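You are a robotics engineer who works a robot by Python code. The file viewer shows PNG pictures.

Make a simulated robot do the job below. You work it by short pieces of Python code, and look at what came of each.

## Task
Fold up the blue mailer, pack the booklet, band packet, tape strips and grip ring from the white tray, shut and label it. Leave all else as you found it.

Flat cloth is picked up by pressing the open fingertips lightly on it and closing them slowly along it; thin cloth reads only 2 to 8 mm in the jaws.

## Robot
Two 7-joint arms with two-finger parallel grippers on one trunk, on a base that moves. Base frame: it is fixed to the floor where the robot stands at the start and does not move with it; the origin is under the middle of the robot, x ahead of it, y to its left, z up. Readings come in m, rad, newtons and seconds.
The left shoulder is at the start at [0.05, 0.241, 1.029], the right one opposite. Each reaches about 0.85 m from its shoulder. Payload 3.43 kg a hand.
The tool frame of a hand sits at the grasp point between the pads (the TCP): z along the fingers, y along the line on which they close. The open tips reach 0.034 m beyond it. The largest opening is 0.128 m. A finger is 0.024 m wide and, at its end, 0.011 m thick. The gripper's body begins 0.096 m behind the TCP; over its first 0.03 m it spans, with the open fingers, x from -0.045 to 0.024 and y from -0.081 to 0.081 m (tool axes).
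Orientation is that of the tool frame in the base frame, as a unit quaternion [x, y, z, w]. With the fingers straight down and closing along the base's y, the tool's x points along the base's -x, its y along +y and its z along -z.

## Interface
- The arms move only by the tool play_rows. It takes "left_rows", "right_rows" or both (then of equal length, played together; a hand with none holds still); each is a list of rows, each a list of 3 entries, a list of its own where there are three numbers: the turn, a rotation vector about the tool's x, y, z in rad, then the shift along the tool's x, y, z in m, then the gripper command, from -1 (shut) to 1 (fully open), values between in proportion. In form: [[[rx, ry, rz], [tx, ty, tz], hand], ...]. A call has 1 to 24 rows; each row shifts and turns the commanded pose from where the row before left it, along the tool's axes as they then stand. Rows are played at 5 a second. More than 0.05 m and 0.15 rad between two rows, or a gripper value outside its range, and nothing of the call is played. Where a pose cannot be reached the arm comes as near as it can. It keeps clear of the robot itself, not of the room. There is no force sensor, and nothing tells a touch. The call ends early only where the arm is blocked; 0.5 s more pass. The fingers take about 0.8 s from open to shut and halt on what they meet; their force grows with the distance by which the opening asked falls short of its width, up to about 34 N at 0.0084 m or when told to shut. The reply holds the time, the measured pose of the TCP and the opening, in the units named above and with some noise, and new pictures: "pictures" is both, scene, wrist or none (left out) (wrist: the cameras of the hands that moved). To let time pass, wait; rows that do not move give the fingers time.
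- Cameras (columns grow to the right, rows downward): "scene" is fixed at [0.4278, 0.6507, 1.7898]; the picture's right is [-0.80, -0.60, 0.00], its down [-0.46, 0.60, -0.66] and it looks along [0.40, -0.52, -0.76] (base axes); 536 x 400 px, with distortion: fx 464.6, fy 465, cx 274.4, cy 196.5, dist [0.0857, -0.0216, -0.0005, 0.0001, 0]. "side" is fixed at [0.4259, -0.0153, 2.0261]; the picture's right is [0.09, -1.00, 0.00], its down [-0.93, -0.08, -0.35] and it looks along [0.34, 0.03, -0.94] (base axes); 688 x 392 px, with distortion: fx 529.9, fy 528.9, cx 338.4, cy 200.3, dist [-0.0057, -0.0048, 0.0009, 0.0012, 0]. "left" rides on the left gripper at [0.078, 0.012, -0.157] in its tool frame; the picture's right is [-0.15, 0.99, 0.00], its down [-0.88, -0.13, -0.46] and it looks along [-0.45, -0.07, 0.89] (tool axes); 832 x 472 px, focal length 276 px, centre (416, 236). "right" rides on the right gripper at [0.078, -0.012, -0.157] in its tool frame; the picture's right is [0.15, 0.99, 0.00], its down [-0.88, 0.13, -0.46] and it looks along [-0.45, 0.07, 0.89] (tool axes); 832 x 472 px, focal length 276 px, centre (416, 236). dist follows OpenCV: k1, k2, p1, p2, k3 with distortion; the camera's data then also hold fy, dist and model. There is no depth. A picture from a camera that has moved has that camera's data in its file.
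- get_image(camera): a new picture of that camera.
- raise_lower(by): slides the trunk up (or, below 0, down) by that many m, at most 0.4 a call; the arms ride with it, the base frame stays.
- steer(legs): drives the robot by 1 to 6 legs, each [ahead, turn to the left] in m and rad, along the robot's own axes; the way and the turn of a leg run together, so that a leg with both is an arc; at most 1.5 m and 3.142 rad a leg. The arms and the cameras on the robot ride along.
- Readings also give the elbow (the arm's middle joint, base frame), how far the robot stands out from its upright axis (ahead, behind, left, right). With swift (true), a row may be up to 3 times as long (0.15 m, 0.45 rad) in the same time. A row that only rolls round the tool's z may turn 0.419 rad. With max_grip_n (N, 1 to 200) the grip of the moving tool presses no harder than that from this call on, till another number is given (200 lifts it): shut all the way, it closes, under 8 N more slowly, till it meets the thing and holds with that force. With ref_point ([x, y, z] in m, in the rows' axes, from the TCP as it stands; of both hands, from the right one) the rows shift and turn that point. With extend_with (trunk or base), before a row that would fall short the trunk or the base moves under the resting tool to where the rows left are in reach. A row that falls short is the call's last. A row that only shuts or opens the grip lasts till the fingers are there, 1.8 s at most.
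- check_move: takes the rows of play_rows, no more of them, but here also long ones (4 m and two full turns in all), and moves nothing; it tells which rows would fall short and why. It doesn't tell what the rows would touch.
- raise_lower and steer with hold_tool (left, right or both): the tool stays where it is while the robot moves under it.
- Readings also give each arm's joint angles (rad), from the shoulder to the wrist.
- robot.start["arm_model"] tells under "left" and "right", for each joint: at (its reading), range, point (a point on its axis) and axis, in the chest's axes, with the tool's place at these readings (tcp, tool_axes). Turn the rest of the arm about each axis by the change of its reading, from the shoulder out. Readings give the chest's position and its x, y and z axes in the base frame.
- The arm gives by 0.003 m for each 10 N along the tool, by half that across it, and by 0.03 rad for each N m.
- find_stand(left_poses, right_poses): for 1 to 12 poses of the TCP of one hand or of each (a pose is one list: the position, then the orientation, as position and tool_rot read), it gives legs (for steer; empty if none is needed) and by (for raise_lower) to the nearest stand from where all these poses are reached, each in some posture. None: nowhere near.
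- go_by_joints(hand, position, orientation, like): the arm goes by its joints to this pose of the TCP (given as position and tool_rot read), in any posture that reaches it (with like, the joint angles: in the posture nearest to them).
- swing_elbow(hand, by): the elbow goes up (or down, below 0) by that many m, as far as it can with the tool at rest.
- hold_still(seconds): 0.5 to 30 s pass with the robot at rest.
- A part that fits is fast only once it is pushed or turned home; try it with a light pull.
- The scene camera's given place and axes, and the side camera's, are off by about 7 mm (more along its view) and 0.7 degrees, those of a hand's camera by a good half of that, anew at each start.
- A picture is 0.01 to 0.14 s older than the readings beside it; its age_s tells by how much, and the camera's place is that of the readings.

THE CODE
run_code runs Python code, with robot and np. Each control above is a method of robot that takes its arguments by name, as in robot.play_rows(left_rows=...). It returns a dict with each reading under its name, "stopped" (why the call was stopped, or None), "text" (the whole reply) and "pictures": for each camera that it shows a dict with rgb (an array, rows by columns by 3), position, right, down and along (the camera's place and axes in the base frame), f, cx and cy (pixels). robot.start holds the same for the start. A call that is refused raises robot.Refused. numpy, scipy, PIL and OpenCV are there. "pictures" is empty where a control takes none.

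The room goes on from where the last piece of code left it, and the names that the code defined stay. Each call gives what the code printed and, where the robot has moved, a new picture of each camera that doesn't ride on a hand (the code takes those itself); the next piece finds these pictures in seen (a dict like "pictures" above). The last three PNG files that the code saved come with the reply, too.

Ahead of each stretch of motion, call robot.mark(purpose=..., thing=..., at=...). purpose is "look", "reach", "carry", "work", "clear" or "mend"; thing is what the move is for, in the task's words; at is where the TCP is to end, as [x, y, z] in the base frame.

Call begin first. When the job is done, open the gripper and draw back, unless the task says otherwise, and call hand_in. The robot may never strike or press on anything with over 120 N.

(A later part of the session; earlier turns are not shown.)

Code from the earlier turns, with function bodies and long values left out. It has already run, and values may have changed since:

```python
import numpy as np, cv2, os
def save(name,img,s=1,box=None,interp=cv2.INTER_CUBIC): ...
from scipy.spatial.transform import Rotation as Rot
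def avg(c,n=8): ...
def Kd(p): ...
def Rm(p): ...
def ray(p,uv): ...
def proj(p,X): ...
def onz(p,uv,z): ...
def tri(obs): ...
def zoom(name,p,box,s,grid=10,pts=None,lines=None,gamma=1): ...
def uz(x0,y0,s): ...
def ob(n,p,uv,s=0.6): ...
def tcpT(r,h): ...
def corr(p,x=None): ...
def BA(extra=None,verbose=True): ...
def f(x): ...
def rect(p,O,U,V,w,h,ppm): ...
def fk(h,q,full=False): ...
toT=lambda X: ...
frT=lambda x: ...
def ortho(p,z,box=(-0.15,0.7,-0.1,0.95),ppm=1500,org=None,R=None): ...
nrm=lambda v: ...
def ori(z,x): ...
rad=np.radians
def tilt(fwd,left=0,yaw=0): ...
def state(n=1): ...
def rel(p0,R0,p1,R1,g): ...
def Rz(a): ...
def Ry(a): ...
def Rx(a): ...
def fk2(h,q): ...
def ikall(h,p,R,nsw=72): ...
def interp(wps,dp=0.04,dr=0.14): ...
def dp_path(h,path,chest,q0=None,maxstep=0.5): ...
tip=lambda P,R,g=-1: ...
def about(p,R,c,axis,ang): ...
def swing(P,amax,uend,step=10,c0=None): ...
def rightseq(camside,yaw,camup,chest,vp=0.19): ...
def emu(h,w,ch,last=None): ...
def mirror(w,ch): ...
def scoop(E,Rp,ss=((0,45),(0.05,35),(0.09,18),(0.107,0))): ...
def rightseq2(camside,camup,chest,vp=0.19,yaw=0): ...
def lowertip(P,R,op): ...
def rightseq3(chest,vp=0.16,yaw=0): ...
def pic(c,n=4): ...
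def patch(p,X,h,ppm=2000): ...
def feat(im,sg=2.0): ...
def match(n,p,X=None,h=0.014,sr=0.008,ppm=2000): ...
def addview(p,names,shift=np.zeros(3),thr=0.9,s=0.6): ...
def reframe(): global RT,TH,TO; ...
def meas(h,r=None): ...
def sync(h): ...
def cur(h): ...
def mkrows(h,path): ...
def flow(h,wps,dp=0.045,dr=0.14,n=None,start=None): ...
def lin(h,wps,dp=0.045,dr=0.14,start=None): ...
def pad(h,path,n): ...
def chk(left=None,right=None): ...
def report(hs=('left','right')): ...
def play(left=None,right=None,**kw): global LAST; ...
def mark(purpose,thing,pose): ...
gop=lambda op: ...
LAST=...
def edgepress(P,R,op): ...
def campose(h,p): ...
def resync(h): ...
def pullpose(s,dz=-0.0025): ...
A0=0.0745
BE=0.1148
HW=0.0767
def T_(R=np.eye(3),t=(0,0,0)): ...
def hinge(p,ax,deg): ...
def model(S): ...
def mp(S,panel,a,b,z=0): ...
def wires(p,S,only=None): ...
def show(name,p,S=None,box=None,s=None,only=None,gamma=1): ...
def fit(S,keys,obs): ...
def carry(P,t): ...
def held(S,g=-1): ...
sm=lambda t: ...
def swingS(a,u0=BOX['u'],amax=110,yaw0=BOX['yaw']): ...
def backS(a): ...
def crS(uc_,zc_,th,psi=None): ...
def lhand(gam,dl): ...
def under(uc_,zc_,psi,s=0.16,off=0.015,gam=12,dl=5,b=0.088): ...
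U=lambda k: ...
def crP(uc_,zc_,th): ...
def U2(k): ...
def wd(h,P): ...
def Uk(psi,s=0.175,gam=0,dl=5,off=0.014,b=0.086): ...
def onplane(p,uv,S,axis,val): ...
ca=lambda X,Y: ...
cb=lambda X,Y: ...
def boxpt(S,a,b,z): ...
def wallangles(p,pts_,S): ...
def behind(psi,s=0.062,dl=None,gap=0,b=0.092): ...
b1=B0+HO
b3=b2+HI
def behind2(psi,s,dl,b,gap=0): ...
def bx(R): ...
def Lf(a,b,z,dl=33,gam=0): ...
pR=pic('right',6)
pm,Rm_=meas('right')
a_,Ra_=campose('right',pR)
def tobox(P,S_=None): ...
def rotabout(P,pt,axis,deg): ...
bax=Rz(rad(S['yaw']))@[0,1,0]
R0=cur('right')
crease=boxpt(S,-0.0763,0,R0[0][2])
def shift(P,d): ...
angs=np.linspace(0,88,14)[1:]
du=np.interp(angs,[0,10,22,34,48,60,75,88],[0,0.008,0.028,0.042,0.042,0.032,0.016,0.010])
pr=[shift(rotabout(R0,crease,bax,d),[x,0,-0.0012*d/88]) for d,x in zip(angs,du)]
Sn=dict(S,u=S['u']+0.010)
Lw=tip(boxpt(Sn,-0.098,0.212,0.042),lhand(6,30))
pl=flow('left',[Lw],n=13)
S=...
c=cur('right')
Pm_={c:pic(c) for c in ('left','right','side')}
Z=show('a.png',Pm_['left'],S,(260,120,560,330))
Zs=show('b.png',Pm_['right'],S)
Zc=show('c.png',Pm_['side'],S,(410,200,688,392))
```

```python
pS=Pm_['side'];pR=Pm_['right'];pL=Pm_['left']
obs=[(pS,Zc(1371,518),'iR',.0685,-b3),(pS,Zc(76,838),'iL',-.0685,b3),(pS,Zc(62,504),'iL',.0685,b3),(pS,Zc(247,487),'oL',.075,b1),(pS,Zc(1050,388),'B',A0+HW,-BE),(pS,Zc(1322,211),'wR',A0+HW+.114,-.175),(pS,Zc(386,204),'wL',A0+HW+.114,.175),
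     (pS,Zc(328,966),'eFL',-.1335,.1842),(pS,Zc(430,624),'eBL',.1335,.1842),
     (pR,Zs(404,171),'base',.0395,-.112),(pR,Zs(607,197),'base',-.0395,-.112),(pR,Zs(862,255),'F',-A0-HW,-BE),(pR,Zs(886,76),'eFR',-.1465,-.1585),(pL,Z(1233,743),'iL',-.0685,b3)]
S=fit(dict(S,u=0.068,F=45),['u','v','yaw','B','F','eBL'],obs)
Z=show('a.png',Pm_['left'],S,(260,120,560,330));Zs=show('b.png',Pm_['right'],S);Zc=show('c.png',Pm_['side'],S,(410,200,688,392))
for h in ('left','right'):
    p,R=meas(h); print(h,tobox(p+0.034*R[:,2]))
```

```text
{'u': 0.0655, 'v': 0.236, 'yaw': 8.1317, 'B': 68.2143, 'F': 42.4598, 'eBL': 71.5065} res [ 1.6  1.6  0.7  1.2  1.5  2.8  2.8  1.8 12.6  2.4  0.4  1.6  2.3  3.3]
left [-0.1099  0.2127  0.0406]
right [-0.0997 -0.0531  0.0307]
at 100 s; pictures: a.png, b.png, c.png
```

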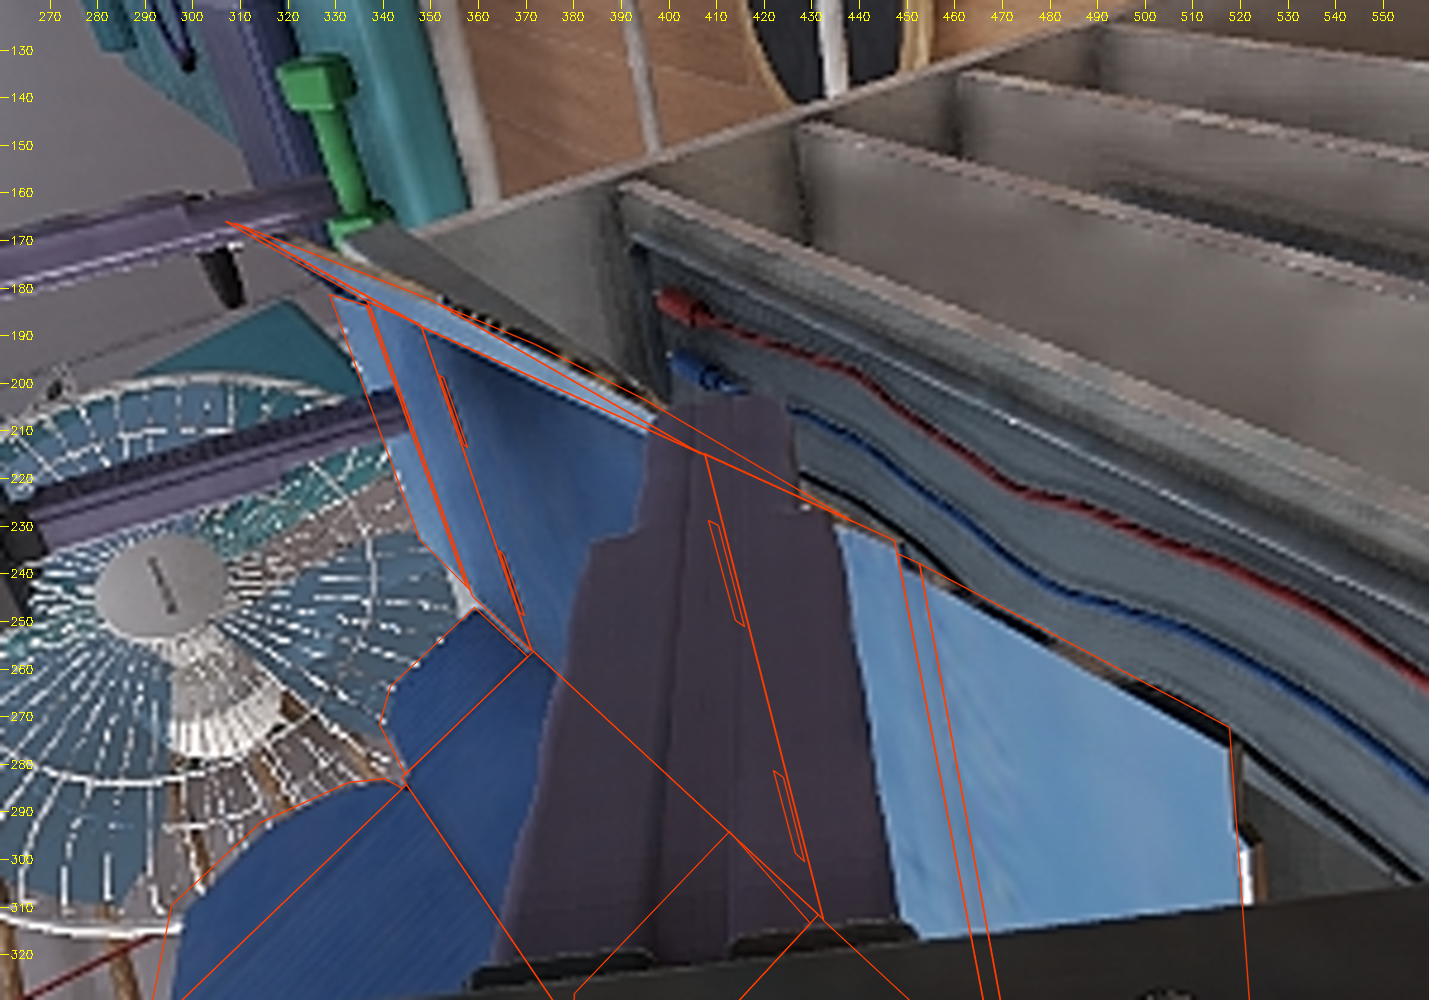

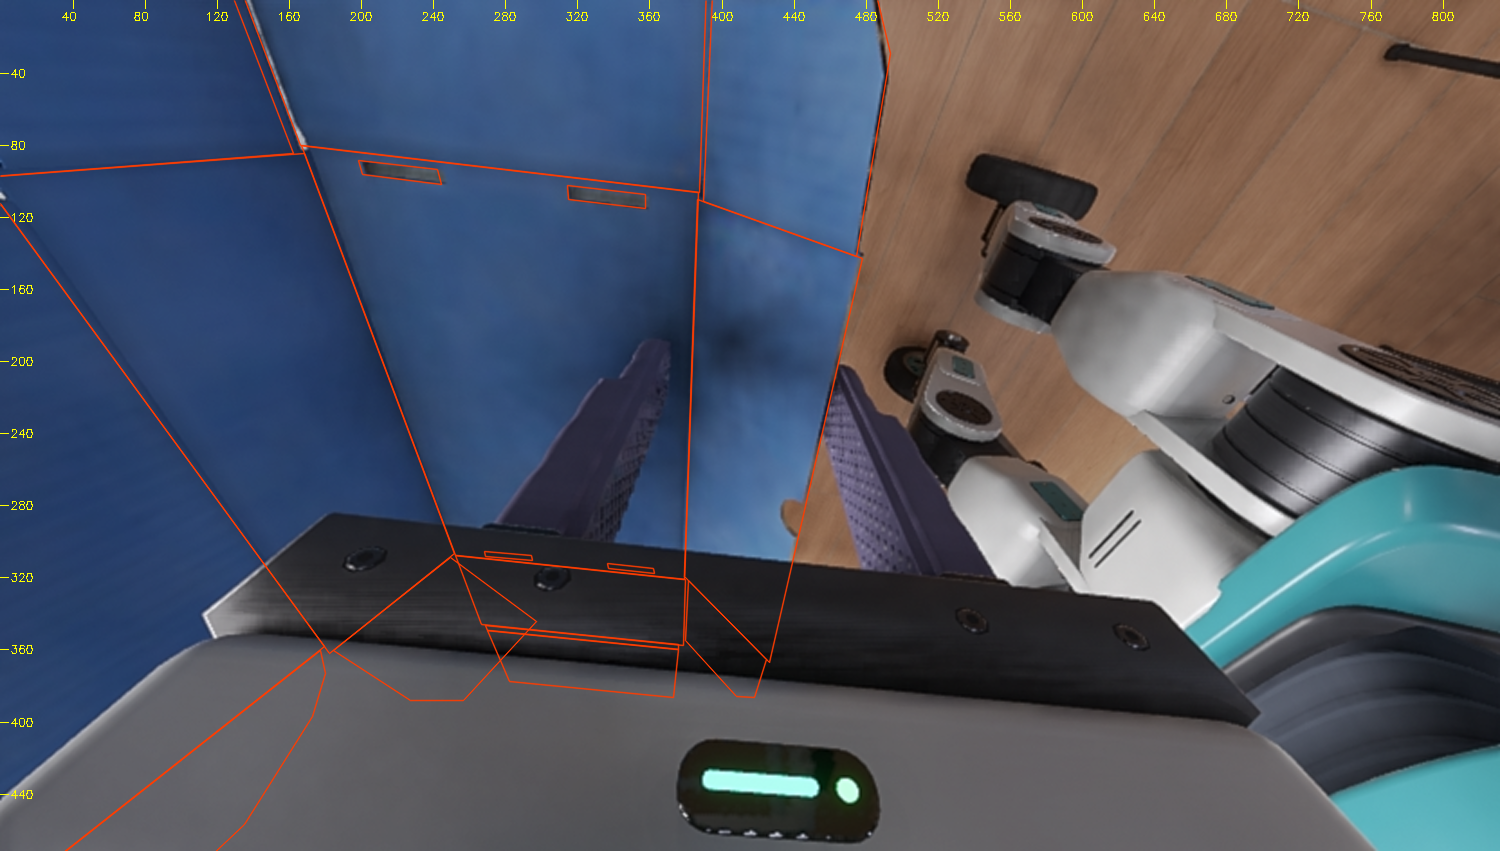

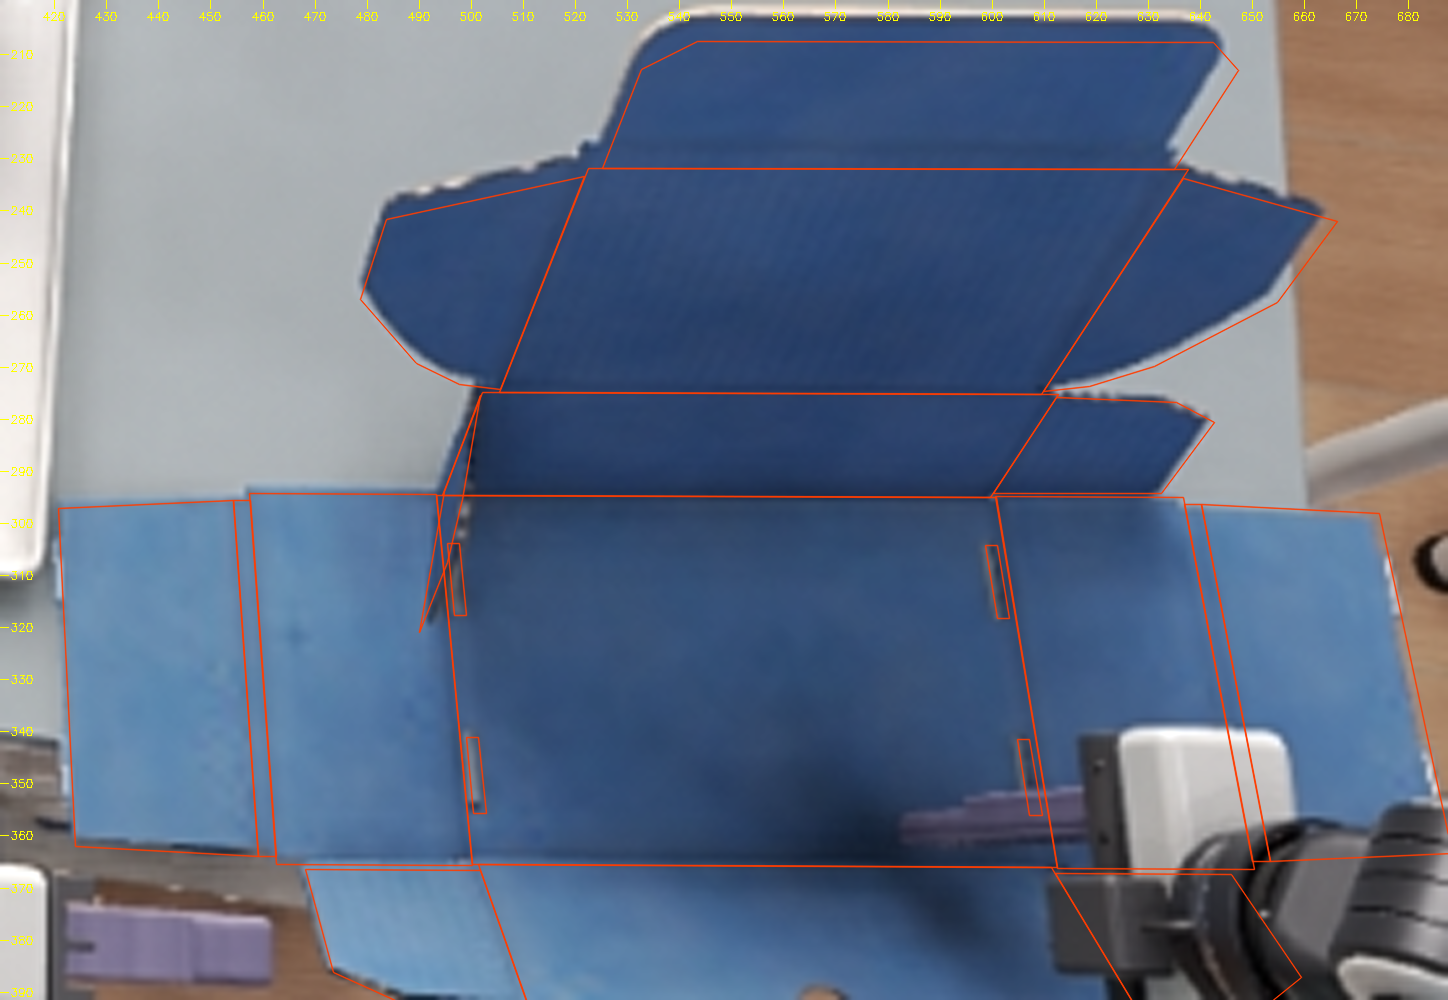

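```python
S['eBL']=74; S['B']=67.5
def bh(dl,f=0,side=1,S_=None):
    "hand in box axes: points inward from the left (side=1) or right (-1), dl below level, then turned toward the back by f; camera toward the robot"
    S_=S_ or S
    return Rz(rad(S_['yaw']))@ori([np.sin(rad(f)),-side*np.cos(rad(dl))*np.cos(rad(f)),-np.sin(rad(dl))*np.cos(rad(f))],[-1,0,0])
def BP(a,b,z,R,op=0): return tip(boxpt(S,a,b,z),R,gop(op))
bax=Rz(rad(S['yaw']))@[0,1,0]; cB=boxpt(S,A0,0,0.0013)
Lfin=BP(0.035,BE,0.0071,bh(90,21)); Lpin=rotabout(Lfin,cB,bax,88-67.5)
print(tobox(Lpin[0]+0.034*Lpin[1][:,2]),(Rz(rad(S['yaw'])).T@Lpin[1]).round(2))
tp=tobox(Lpin[0]+0.034*Lpin[1][:,2])
wp=[BP(-0.07,0.20,0.088,bh(48,0),0.015),BP(0.015,0.14,0.118,bh(78,0),0.045),BP(tp[0],0.124,0.098,Lpin[1],0.05)]
pl=flow('left',wp)
rest=lin('left',[BP(tp[0],0.123,tp[2],Lpin[1],0.05),Lpin,rotabout(Lfin,cB,bax,10),Lfin],start=wp[-1])
if chk(left=pl+rest):
    mark('reach','blue mailer back left ear',rest[1]); play(left=pl)
    Pm_={c:pic(c) for c in ('left','side')}
    Z=show('a.png',Pm_['left'],S);Zc=show('c.png',Pm_['side'],S,(410,200,688,392))
```

```text
[0.0395 0.1148 0.0206] [[-1.   -0.    0.01]
 [-0.    1.   -0.  ]
 [-0.01 -0.   -1.  ]]
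check(15 rows): every row is in reach
NOTE None ["left joints allow a turn about the tool's z of: [4.014, -1.92]"]
t 101.7 chest [-0.4506  0.3159  0.3555]
left tcp [0.0894 0.3611 0.1311] tip [0.0899 0.3613 0.0971] err mm [ 2.6 -3.2 -0.9] rot [ 0.004 -0.005 -0.002] open 0.0504 q [1.473, 0.166, -1.363, 1.178, 1.393, -1.707, 1.108]
at 102 s; pictures: scene, side, a.png, c.png
```

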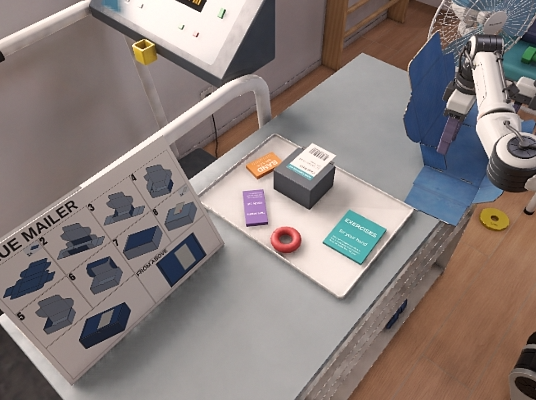

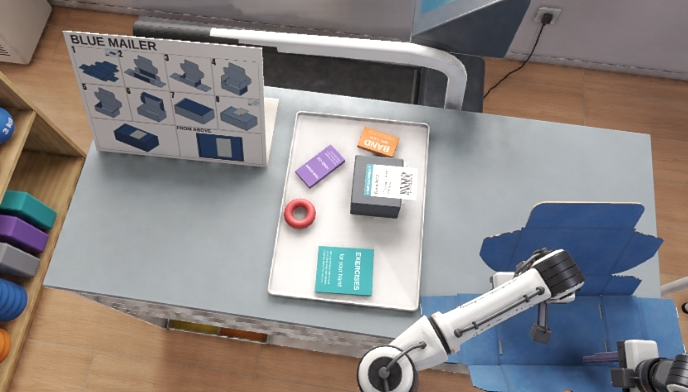

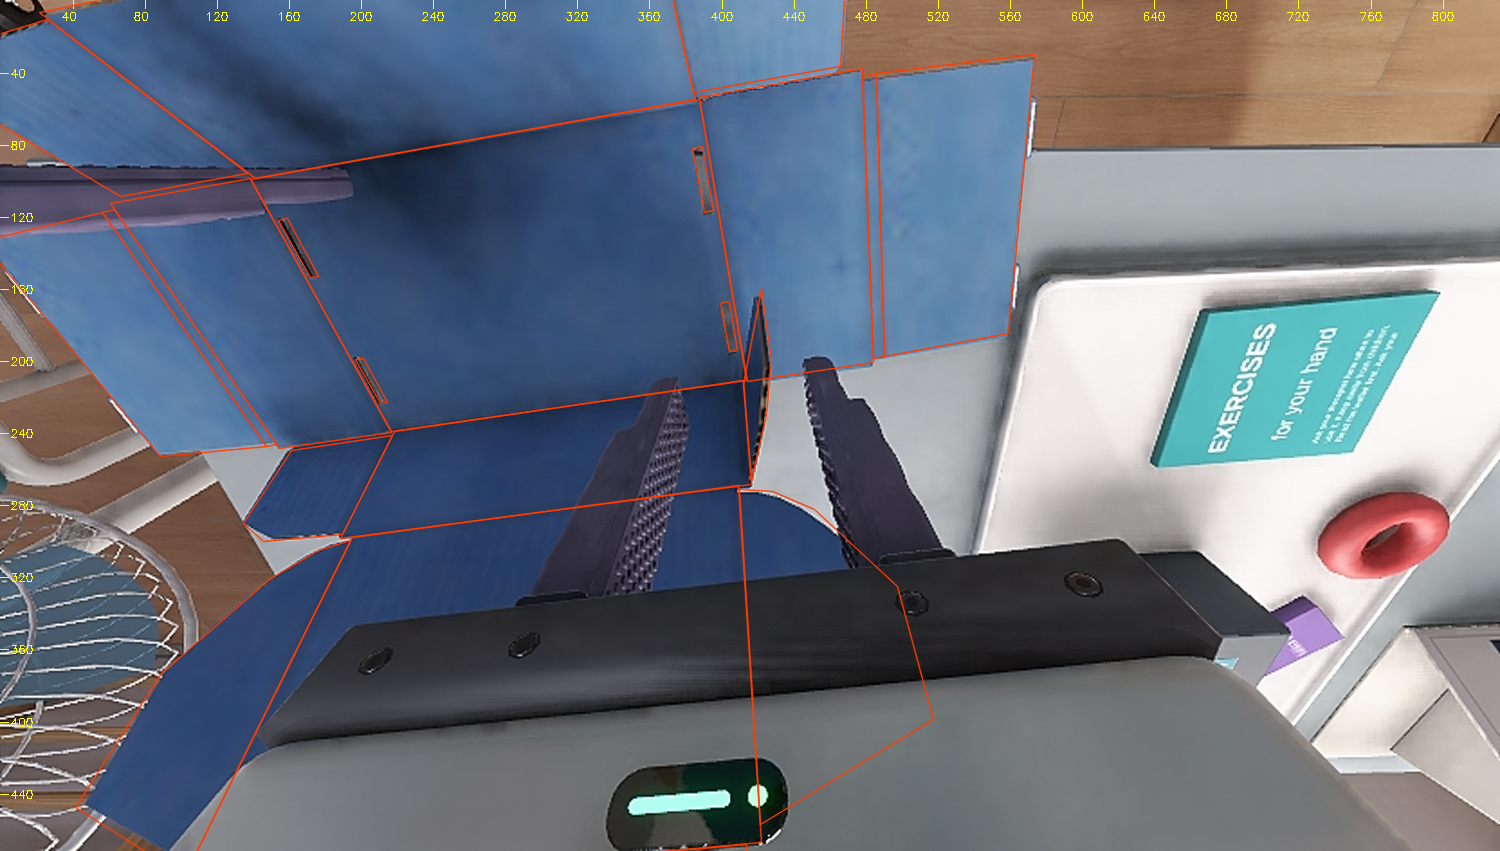

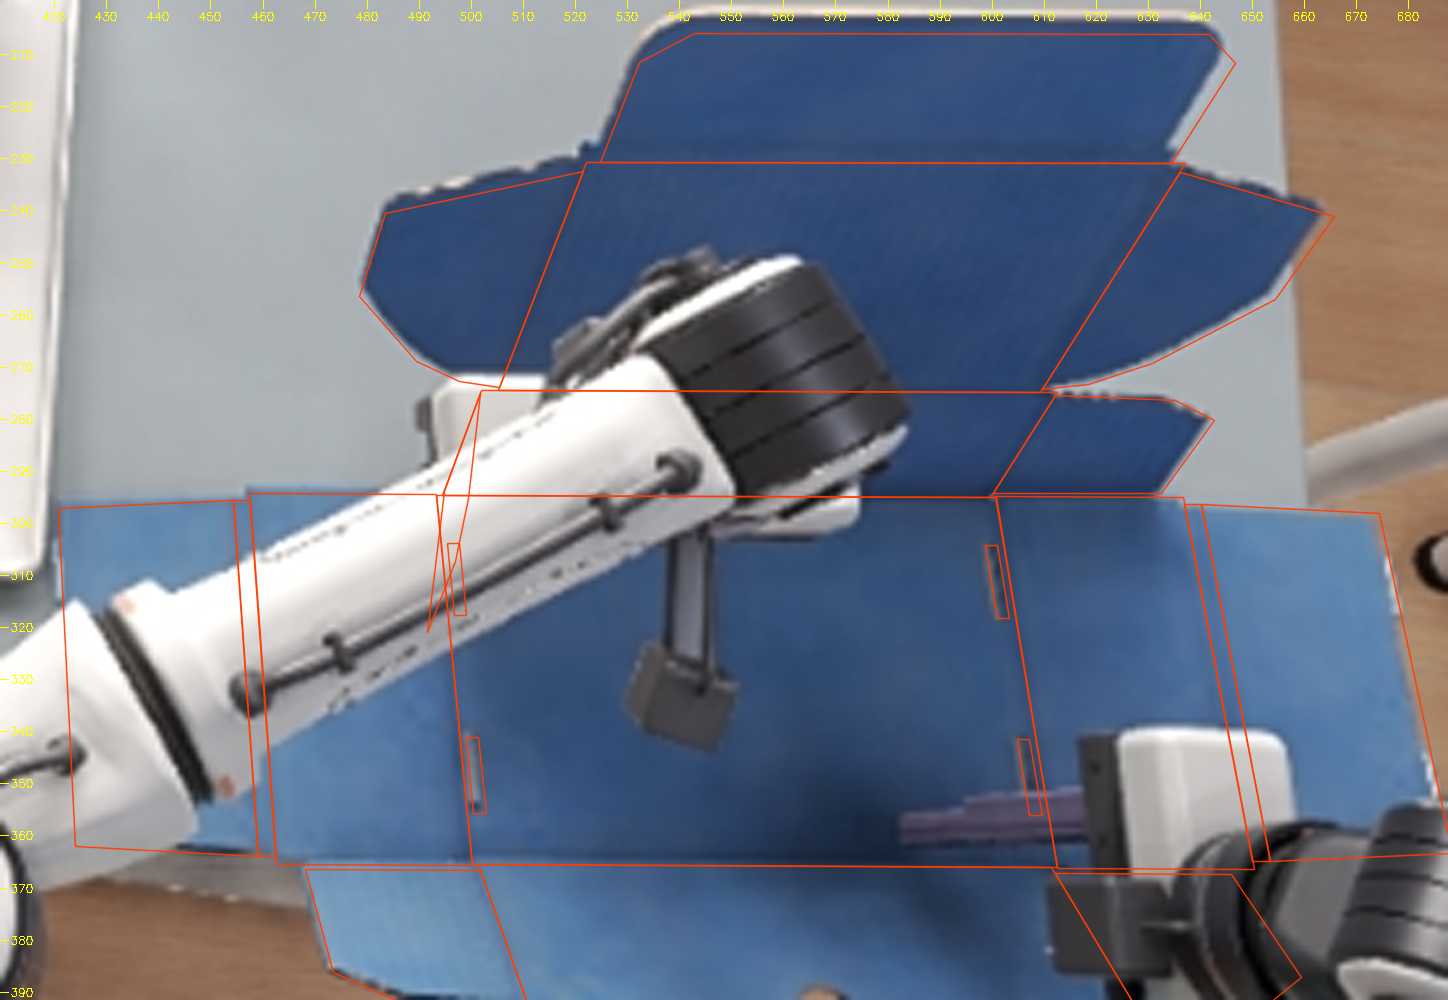

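```python
d1=lin('left',[BP(tp[0],0.122,tp[2],Lpin[1],0.045)],dp=0.04)
d2=[BP(tp[0],0.119,tp[2],Lpin[1],0.025),BP(tp[0],0.116,tp[2],Lpin[1],0.008),Lpin,Lpin]
play(left=d1+d2,max_grip_n=30)
mark('work','blue mailer back wall',Lfin)
play(left=[rotabout(Lfin,cB,bax,x) for x in (14,7,2,0)])
e0=meas('left')[0]-cur('left')[0]
play(left=[shift(Lfin,[0,0,-0.003])])
print('defl',(meas('left')[0]-cur('left')[0]-e0)*1000)
S['B']=88;S['eBL']=90
Pm_={c:pic(c) for c in ('left','right','side')}
Z=show('a.png',Pm_['left'],S);Zs=show('b.png',Pm_['right'],S);Zc=show('c.png',Pm_['side'],S,(410,200,688,392))
```

```text
NOTE None ["left joints allow a turn about the tool's z of: [4.014, -1.92]"]
t 103.4 chest [-0.4508  0.3158  0.3571]
left tcp [0.0903 0.355  0.0549] tip [0.0907 0.3552 0.0209] err mm [ 2.2 -0.2  0.3] rot [ 0.004 -0.003 -0.004] open 0.003 q [1.356, 0.141, -1.431, 1.131, 1.321, -1.574, 1.091]
NOTE None ["left joints allow a turn about the tool's z of: [4.538, -2.443]"]
t 104.5 chest [-0.4511  0.316   0.3572]
left tcp [0.073  0.3546 0.0376] tip [0.085  0.3564 0.0059] err mm [ 1.1  1.8 -1.2] rot [0.001 0.    0.004] open 0.0022 q [1.314, 0.258, -1.559, 1.567, 0.956, -1.473, 1.466]
NOTE None ["left joints allow a turn about the tool's z of: [4.538, -2.443]"]
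t 104.9 chest [-0.4517  0.3149  0.3571]
left tcp [0.0729 0.3546 0.0375] tip [0.085  0.3565 0.0058] err mm [1.  1.8 1.7] rot [ 0.003 -0.004  0.004] open 0.0022 q [1.312, 0.257, -1.559, 1.566, 0.955, -1.473, 1.466]
defl [-0.0998 -0.0062  2.9   ]
at 105 s; pictures: scene, side, a.png, b.png, c.png
```

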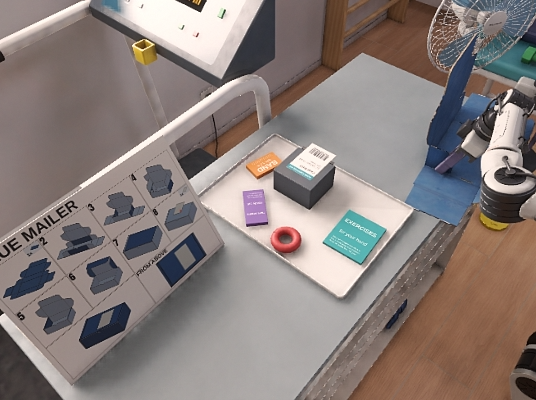

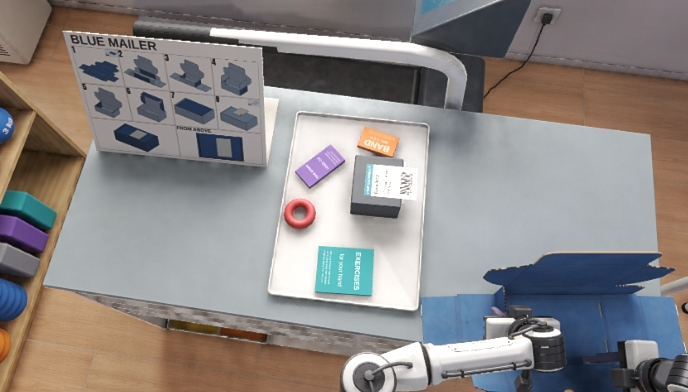

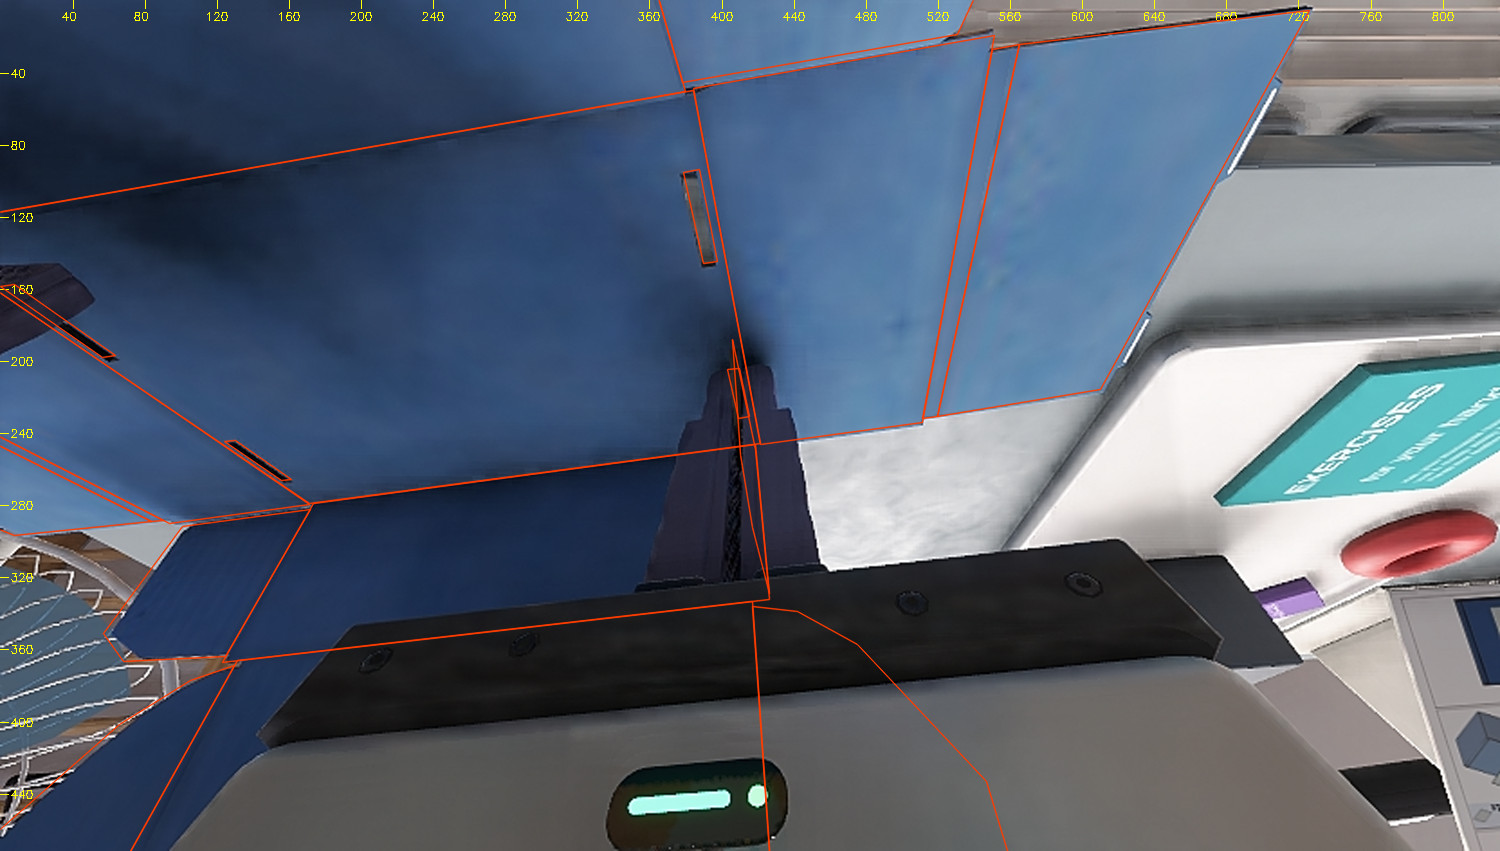

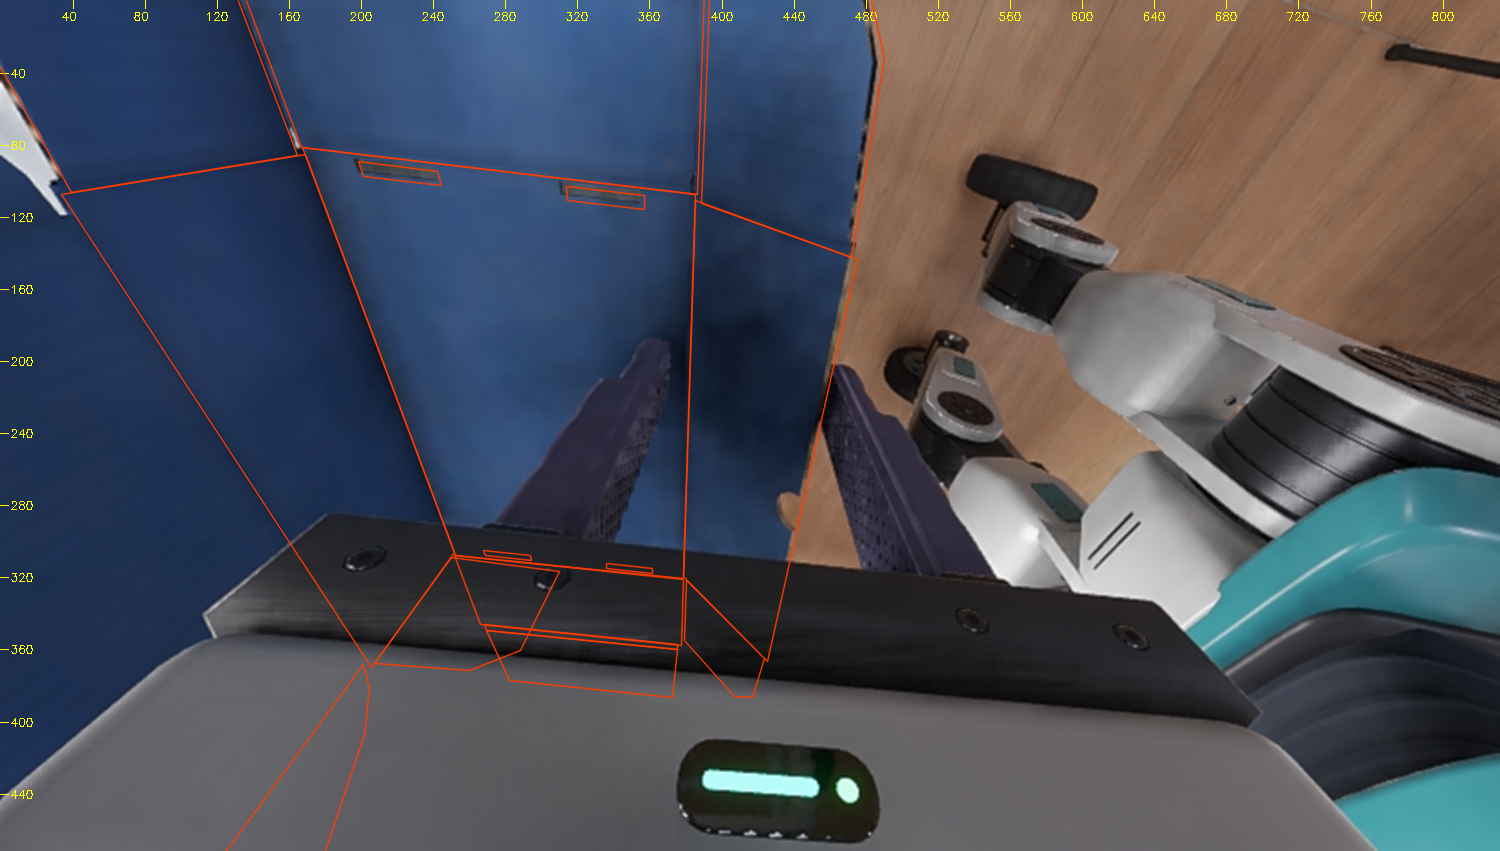

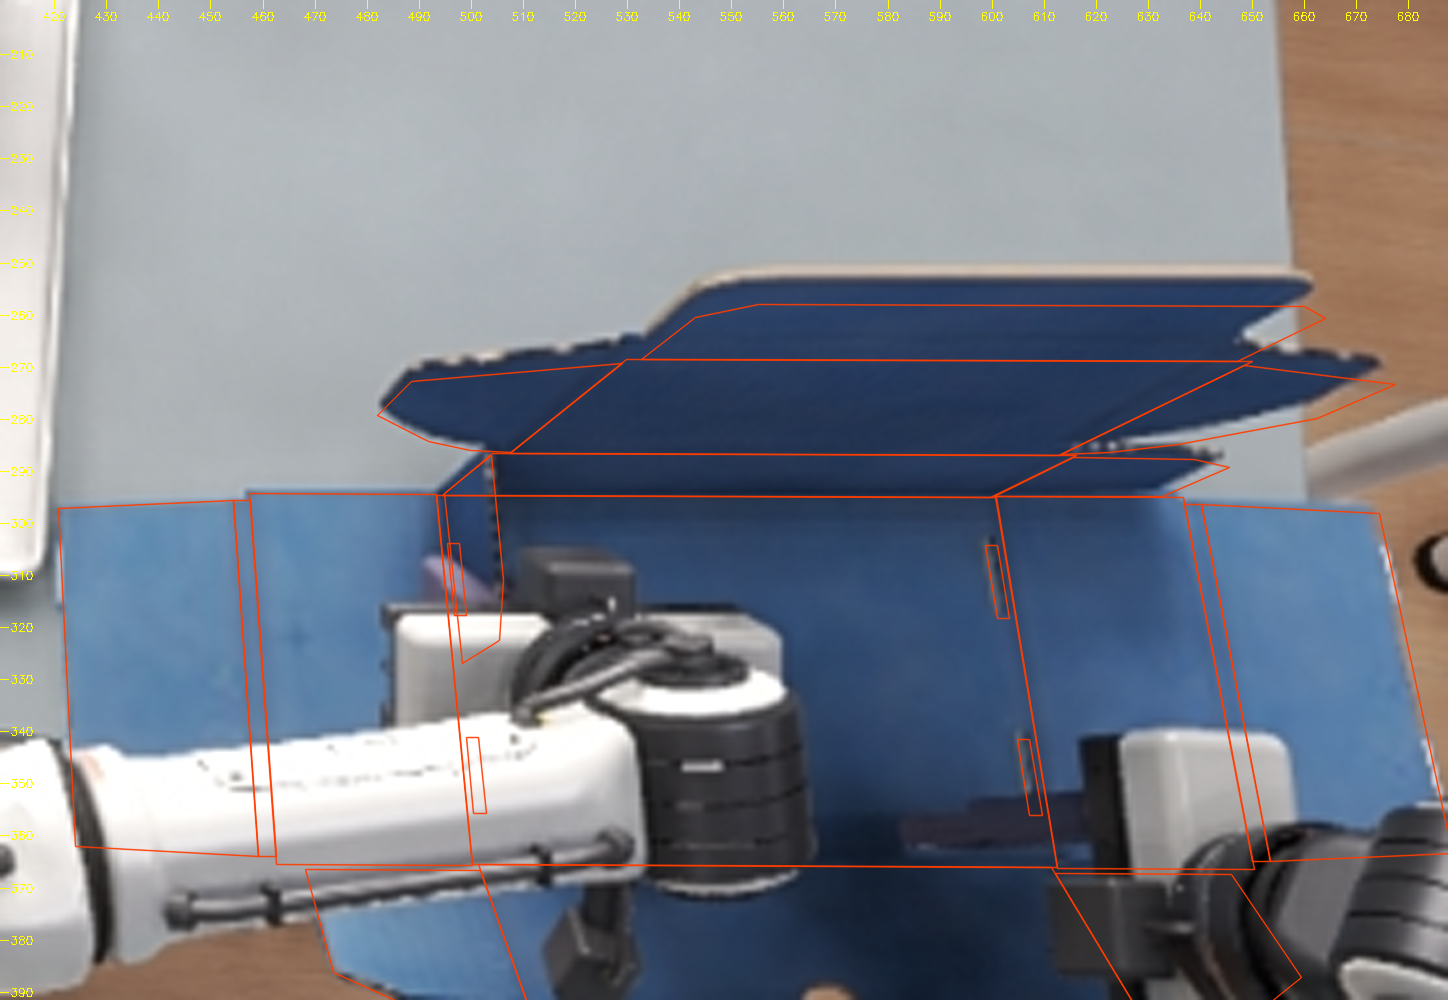

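```python
pR=Pm_['right'];pL=Pm_['left'];pS=Pm_['side']
S=fit(S,['u','v','yaw'],[(pR,Zs(401,169),'base',.0395,-.112),(pR,Zs(600,194),'base',-.0395,-.112),(pL,Z(700,219),'base',-.0395,.112),(pL,Z(257,460),'base',.0395,-.112),(pL,Z(1102,391),'iL',.0685,b3),(pS,Zc(1372,511),'iR',.0685,-b3)])
S.update(B=87,lid=-1.5)
bax=Rz(rad(S['yaw']))@[0,1,0]; aax=Rz(rad(S['yaw']))@[1,0,0]
c=cur('right'); Rr0=c[1]; print((Rz(rad(S['yaw'])).T@Rr0).round(2))
sy=1 if Rr0[:,1]@aax>0 else -1
def outer(a,z,tl,op=0.045,b=-0.053):
    R=Rot.from_rotvec(-bax*rad(tl)).as_matrix()@Rr0
    return tip(boxpt(S,a,b,z)+sy*R[:,1]*op/2,R,gop(op))
def onF(F,s=0.055,tl=None):
    f=rad(F); o=0.0013
    return outer(-A0-s*np.cos(f)-o*np.sin(f),0.0013+s*np.sin(f)-o*np.cos(f)+0.0015,12*sm((F-80)/40) if tl is None else tl)
print(tobox(c[0]+0.034*Rr0[:,2]-sy*Rr0[:,1]*0.031),(Rz(rad(S['yaw'])).T@onF(130)[1]).round(2))
wp=[outer(-0.104,0.044,0,0.052),onF(90),onF(104),onF(117),onF(128)]
pr=flow('right',wp,dp=0.016)
if chk(right=pr+[onF(140)]):
    mark('work','blue mailer front wall',onF(138)); play(right=pr)
    e_ref=meas('right')[0]-cur('right')[0]
    for F in (133,137,140,143,146):
        play(right=[onF(F)]); e=meas('right')[0]-cur('right')[0]-e_ref
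        d=e@(-aax*np.sin(rad(F))+np.array([0,0,-np.cos(rad(F))])); print(F,(e*1000).round(1),round(d*1000,1))
        if d>0.0022: break
    S['F']=F
    Pm_={c:pic(c) for c in ('left','right','side')}
    Z=show('a.png',Pm_['left'],S);Zs=show('b.png',Pm_['right'],S)
```

```text
{'u': 0.0657, 'v': 0.2353, 'yaw': 8.2547} res [1.4 2.2 0.7 1.  1.5 1.6]
[[-0.04 -1.    0.04]
 [-0.99  0.04  0.15]
 [-0.15 -0.03 -0.99]]
[-0.1317 -0.0518  0.0297] [[-0.   -0.97  0.25]
 [-0.99  0.04  0.15]
 [-0.16 -0.24 -0.96]]
check(7 rows): every row is in reach
NOTE None ["right joints allow a turn about the tool's z of: [3.665, -2.443]"]
t 106.5 chest [-0.4516  0.3147  0.3568]
right tcp [0.0474 0.1727 0.0861] tip [0.0548 0.1789 0.0535] err mm [ 1.1 -0.1  1.2] rot [-0.002  0.006  0.001] open 0.045 q [1.485, 0.792, -1.606, 1.857, 1.372, -1.232, -0.578]
NOTE None ["right joints allow a turn about the tool's z of: [3.665, -2.443]"]
t 107.0 chest [-0.4516  0.3147  0.3568]
right tcp [0.0499 0.1735 0.0846] tip [0.0573 0.1796 0.052 ] err mm [-0.1  0.1  2.7] rot [-0.003  0.005  0.001] open 0.0452 q [1.482, 0.784, -1.607, 1.841, 1.372, -1.229, -0.585]
133 [-1.2  0.2  1.5] 1.9
NOTE None ["right joints allow a turn about the tool's z of: [3.665, -2.443]"]
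t 107.6 chest [-0.4516  0.3146  0.3568]
right tcp [0.0527 0.1733 0.0812] tip [0.0601 0.1795 0.0486] err mm [-0.  -0.4  1.9] rot [-0.003  0.005  0.001] open 0.045 q [1.477, 0.775, -1.609, 1.824, 1.367, -1.225, -0.59]
137 [-1.2 -0.3  0.8] 1.4
NOTE None ["right joints allow a turn about the tool's z of: [3.665, -2.443]"]
t 108.0 chest [-0.4516  0.3146  0.3568]
right tcp [0.0556 0.1737 0.0792] tip [0.063  0.1799 0.0466] err mm [ 0.9 -0.3  2. ] rot [-0.002  0.003  0.001] open 0.045 q [1.473, 0.77, -1.609, 1.815, 1.363, -1.22, -0.595]
140 [-0.2 -0.2  0.9] 0.8
NOTE None ["right joints allow a turn about the tool's z of: [3.665, -2.443]"]
t 108.5 chest [-0.4518  0.3147  0.3568]
right tcp [0.0576 0.1737 0.0777] tip [0.065  0.18   0.0451] err mm [ 1.1 -0.6  2.8] rot [-0.001  0.002  0.004] open 0.0454 q [1.47, 0.766, -1.609, 1.806, 1.365, -1.216, -0.602]
143 [-0.  -0.4  1.6] 1.3
NOTE None ["right joints allow a turn about the tool's z of: [3.665, -2.443]"]
t 108.9 chest [-0.4519  0.3147  0.3568]
right tcp [0.058  0.1739 0.0776] tip [0.0654 0.1801 0.045 ] err mm [-0.2 -0.7  5. ] rot [-0.001  0.002  0.004] open 0.0453 q [1.468, 0.764, -1.609, 1.801, 1.363, -1.215, -0.604]
146 [-1.4 -0.6  3.8] 4.0
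at 109 s; pictures: scene, side, a.png, b.png
```

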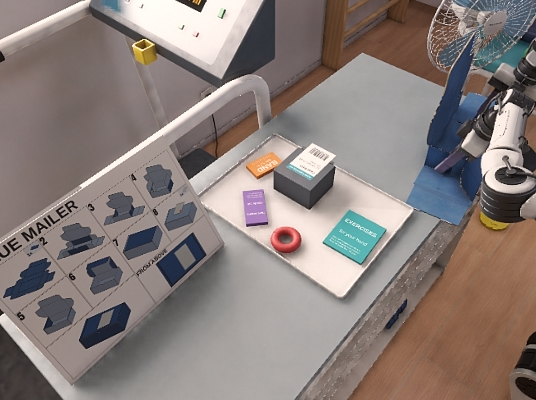

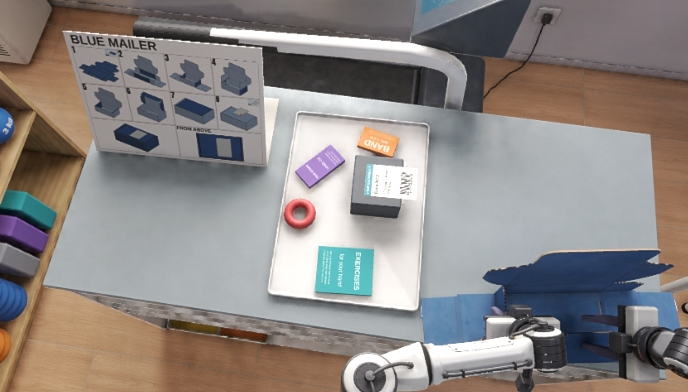

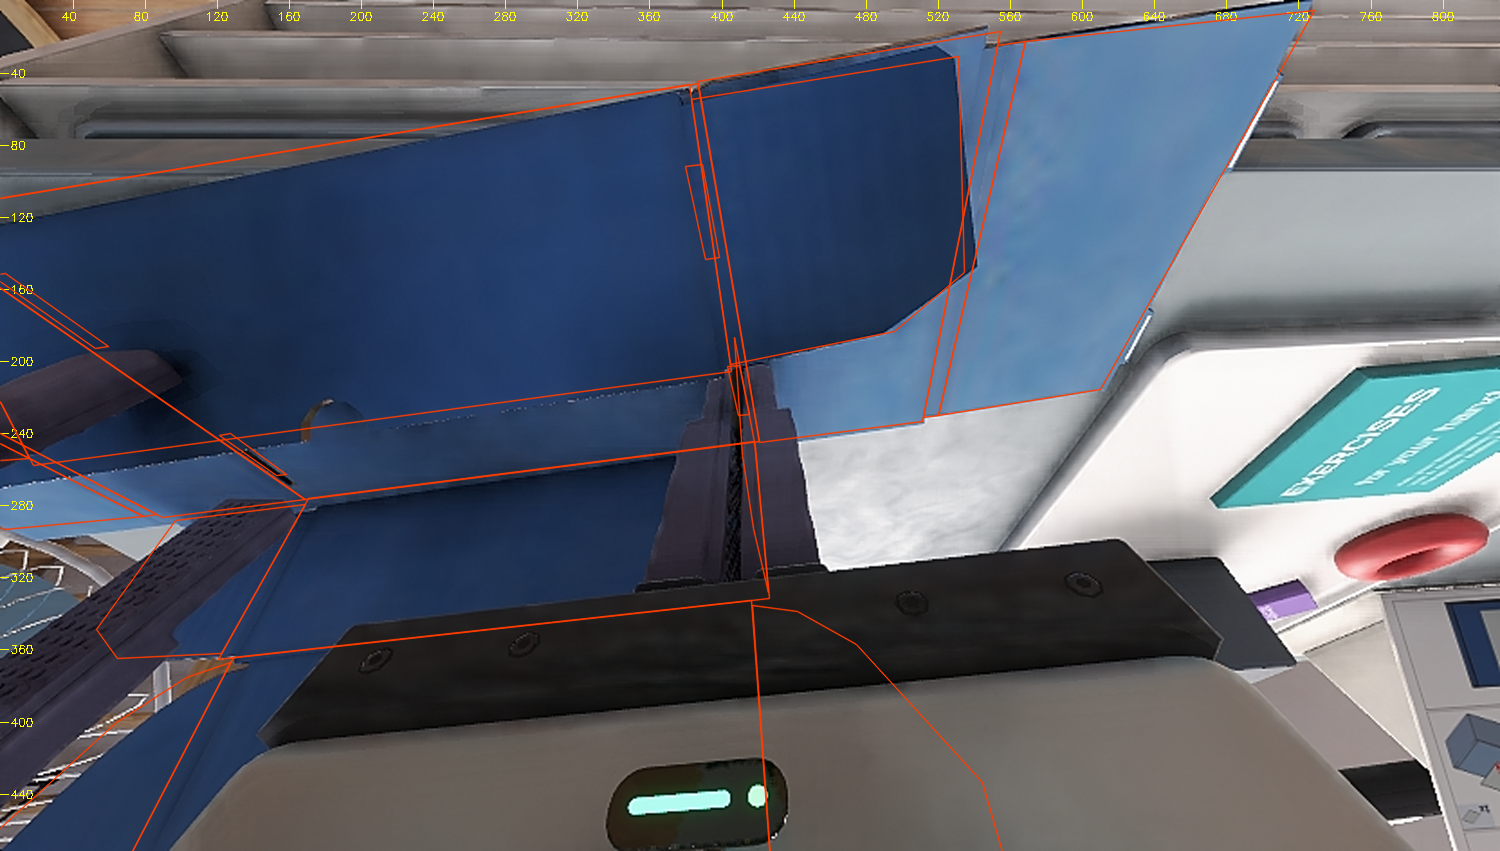

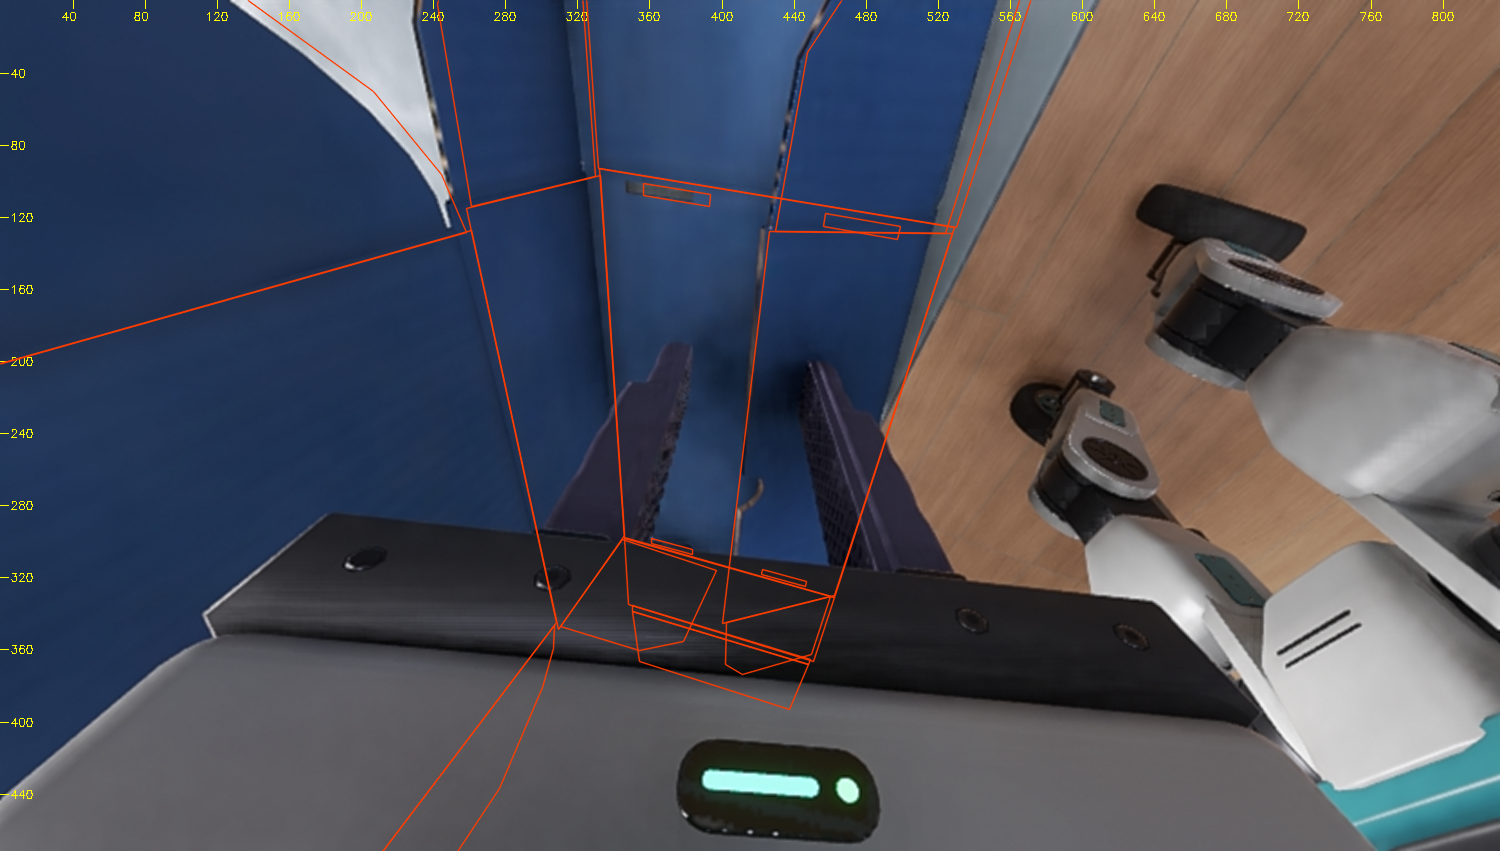

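```python
pR=Pm_['right'];pL=Pm_['left']
S1=fit(dict(S,F=138),['u','v','yaw','F'],[(pR,Zs(658,190),'base',.0395,-.112),(pR,Zs(766,228),'F',-A0-HW,-BE),(pL,Z(1102,391),'iL',.0685,b3),(pL,Z(923,424),'oL',.075,b1),(pL,Z(985,28),'oL',-.075,b1),(pL,Z(266,464),'base',.0395,-.112),(pL,Z(975,267),'eFL',-.1335,.1842),(pL,Z(893,332),'eFL',-.1465,.1585)])
robot.hold_still(seconds=20)
wp=[onF(135),onF(120),onF(104),onF(90),outer(-0.0905,0.05,0),outer(-0.099,0.045,0)]
pr=flow('right',wp,dp=0.009)
mark('clear','blue mailer front wall',wp[-1]); play(right=pr)
S=dict(S1,F=78)
Pm_={c:pic(c) for c in ('left','right','side')}
Z=show('a.png',Pm_['left'],S);Zs=show('b.png',Pm_['right'],S)
```

```text
{'u': 0.0707, 'v': 0.2349, 'yaw': 9.8724, 'F': 133.1135} res [0.8 5.  3.6 2.3 1.5 1.6 1.5 6.8]
NOTE None ["right joints allow a turn about the tool's z of: [3.491, -2.269]"]
t 132.2 chest [-0.4504  0.3142  0.3552]
right tcp [-0.0018  0.1669  0.0776] tip [-0.0011  0.1721  0.044 ] err mm [ 1.1  1.2 -1.8] rot [-0.001 -0.001 -0.001] open 0.0449 q [1.492, 0.796, -1.613, 1.866, 1.543, -1.346, -0.586]
at 132 s; pictures: scene, side, a.png, b.png
```

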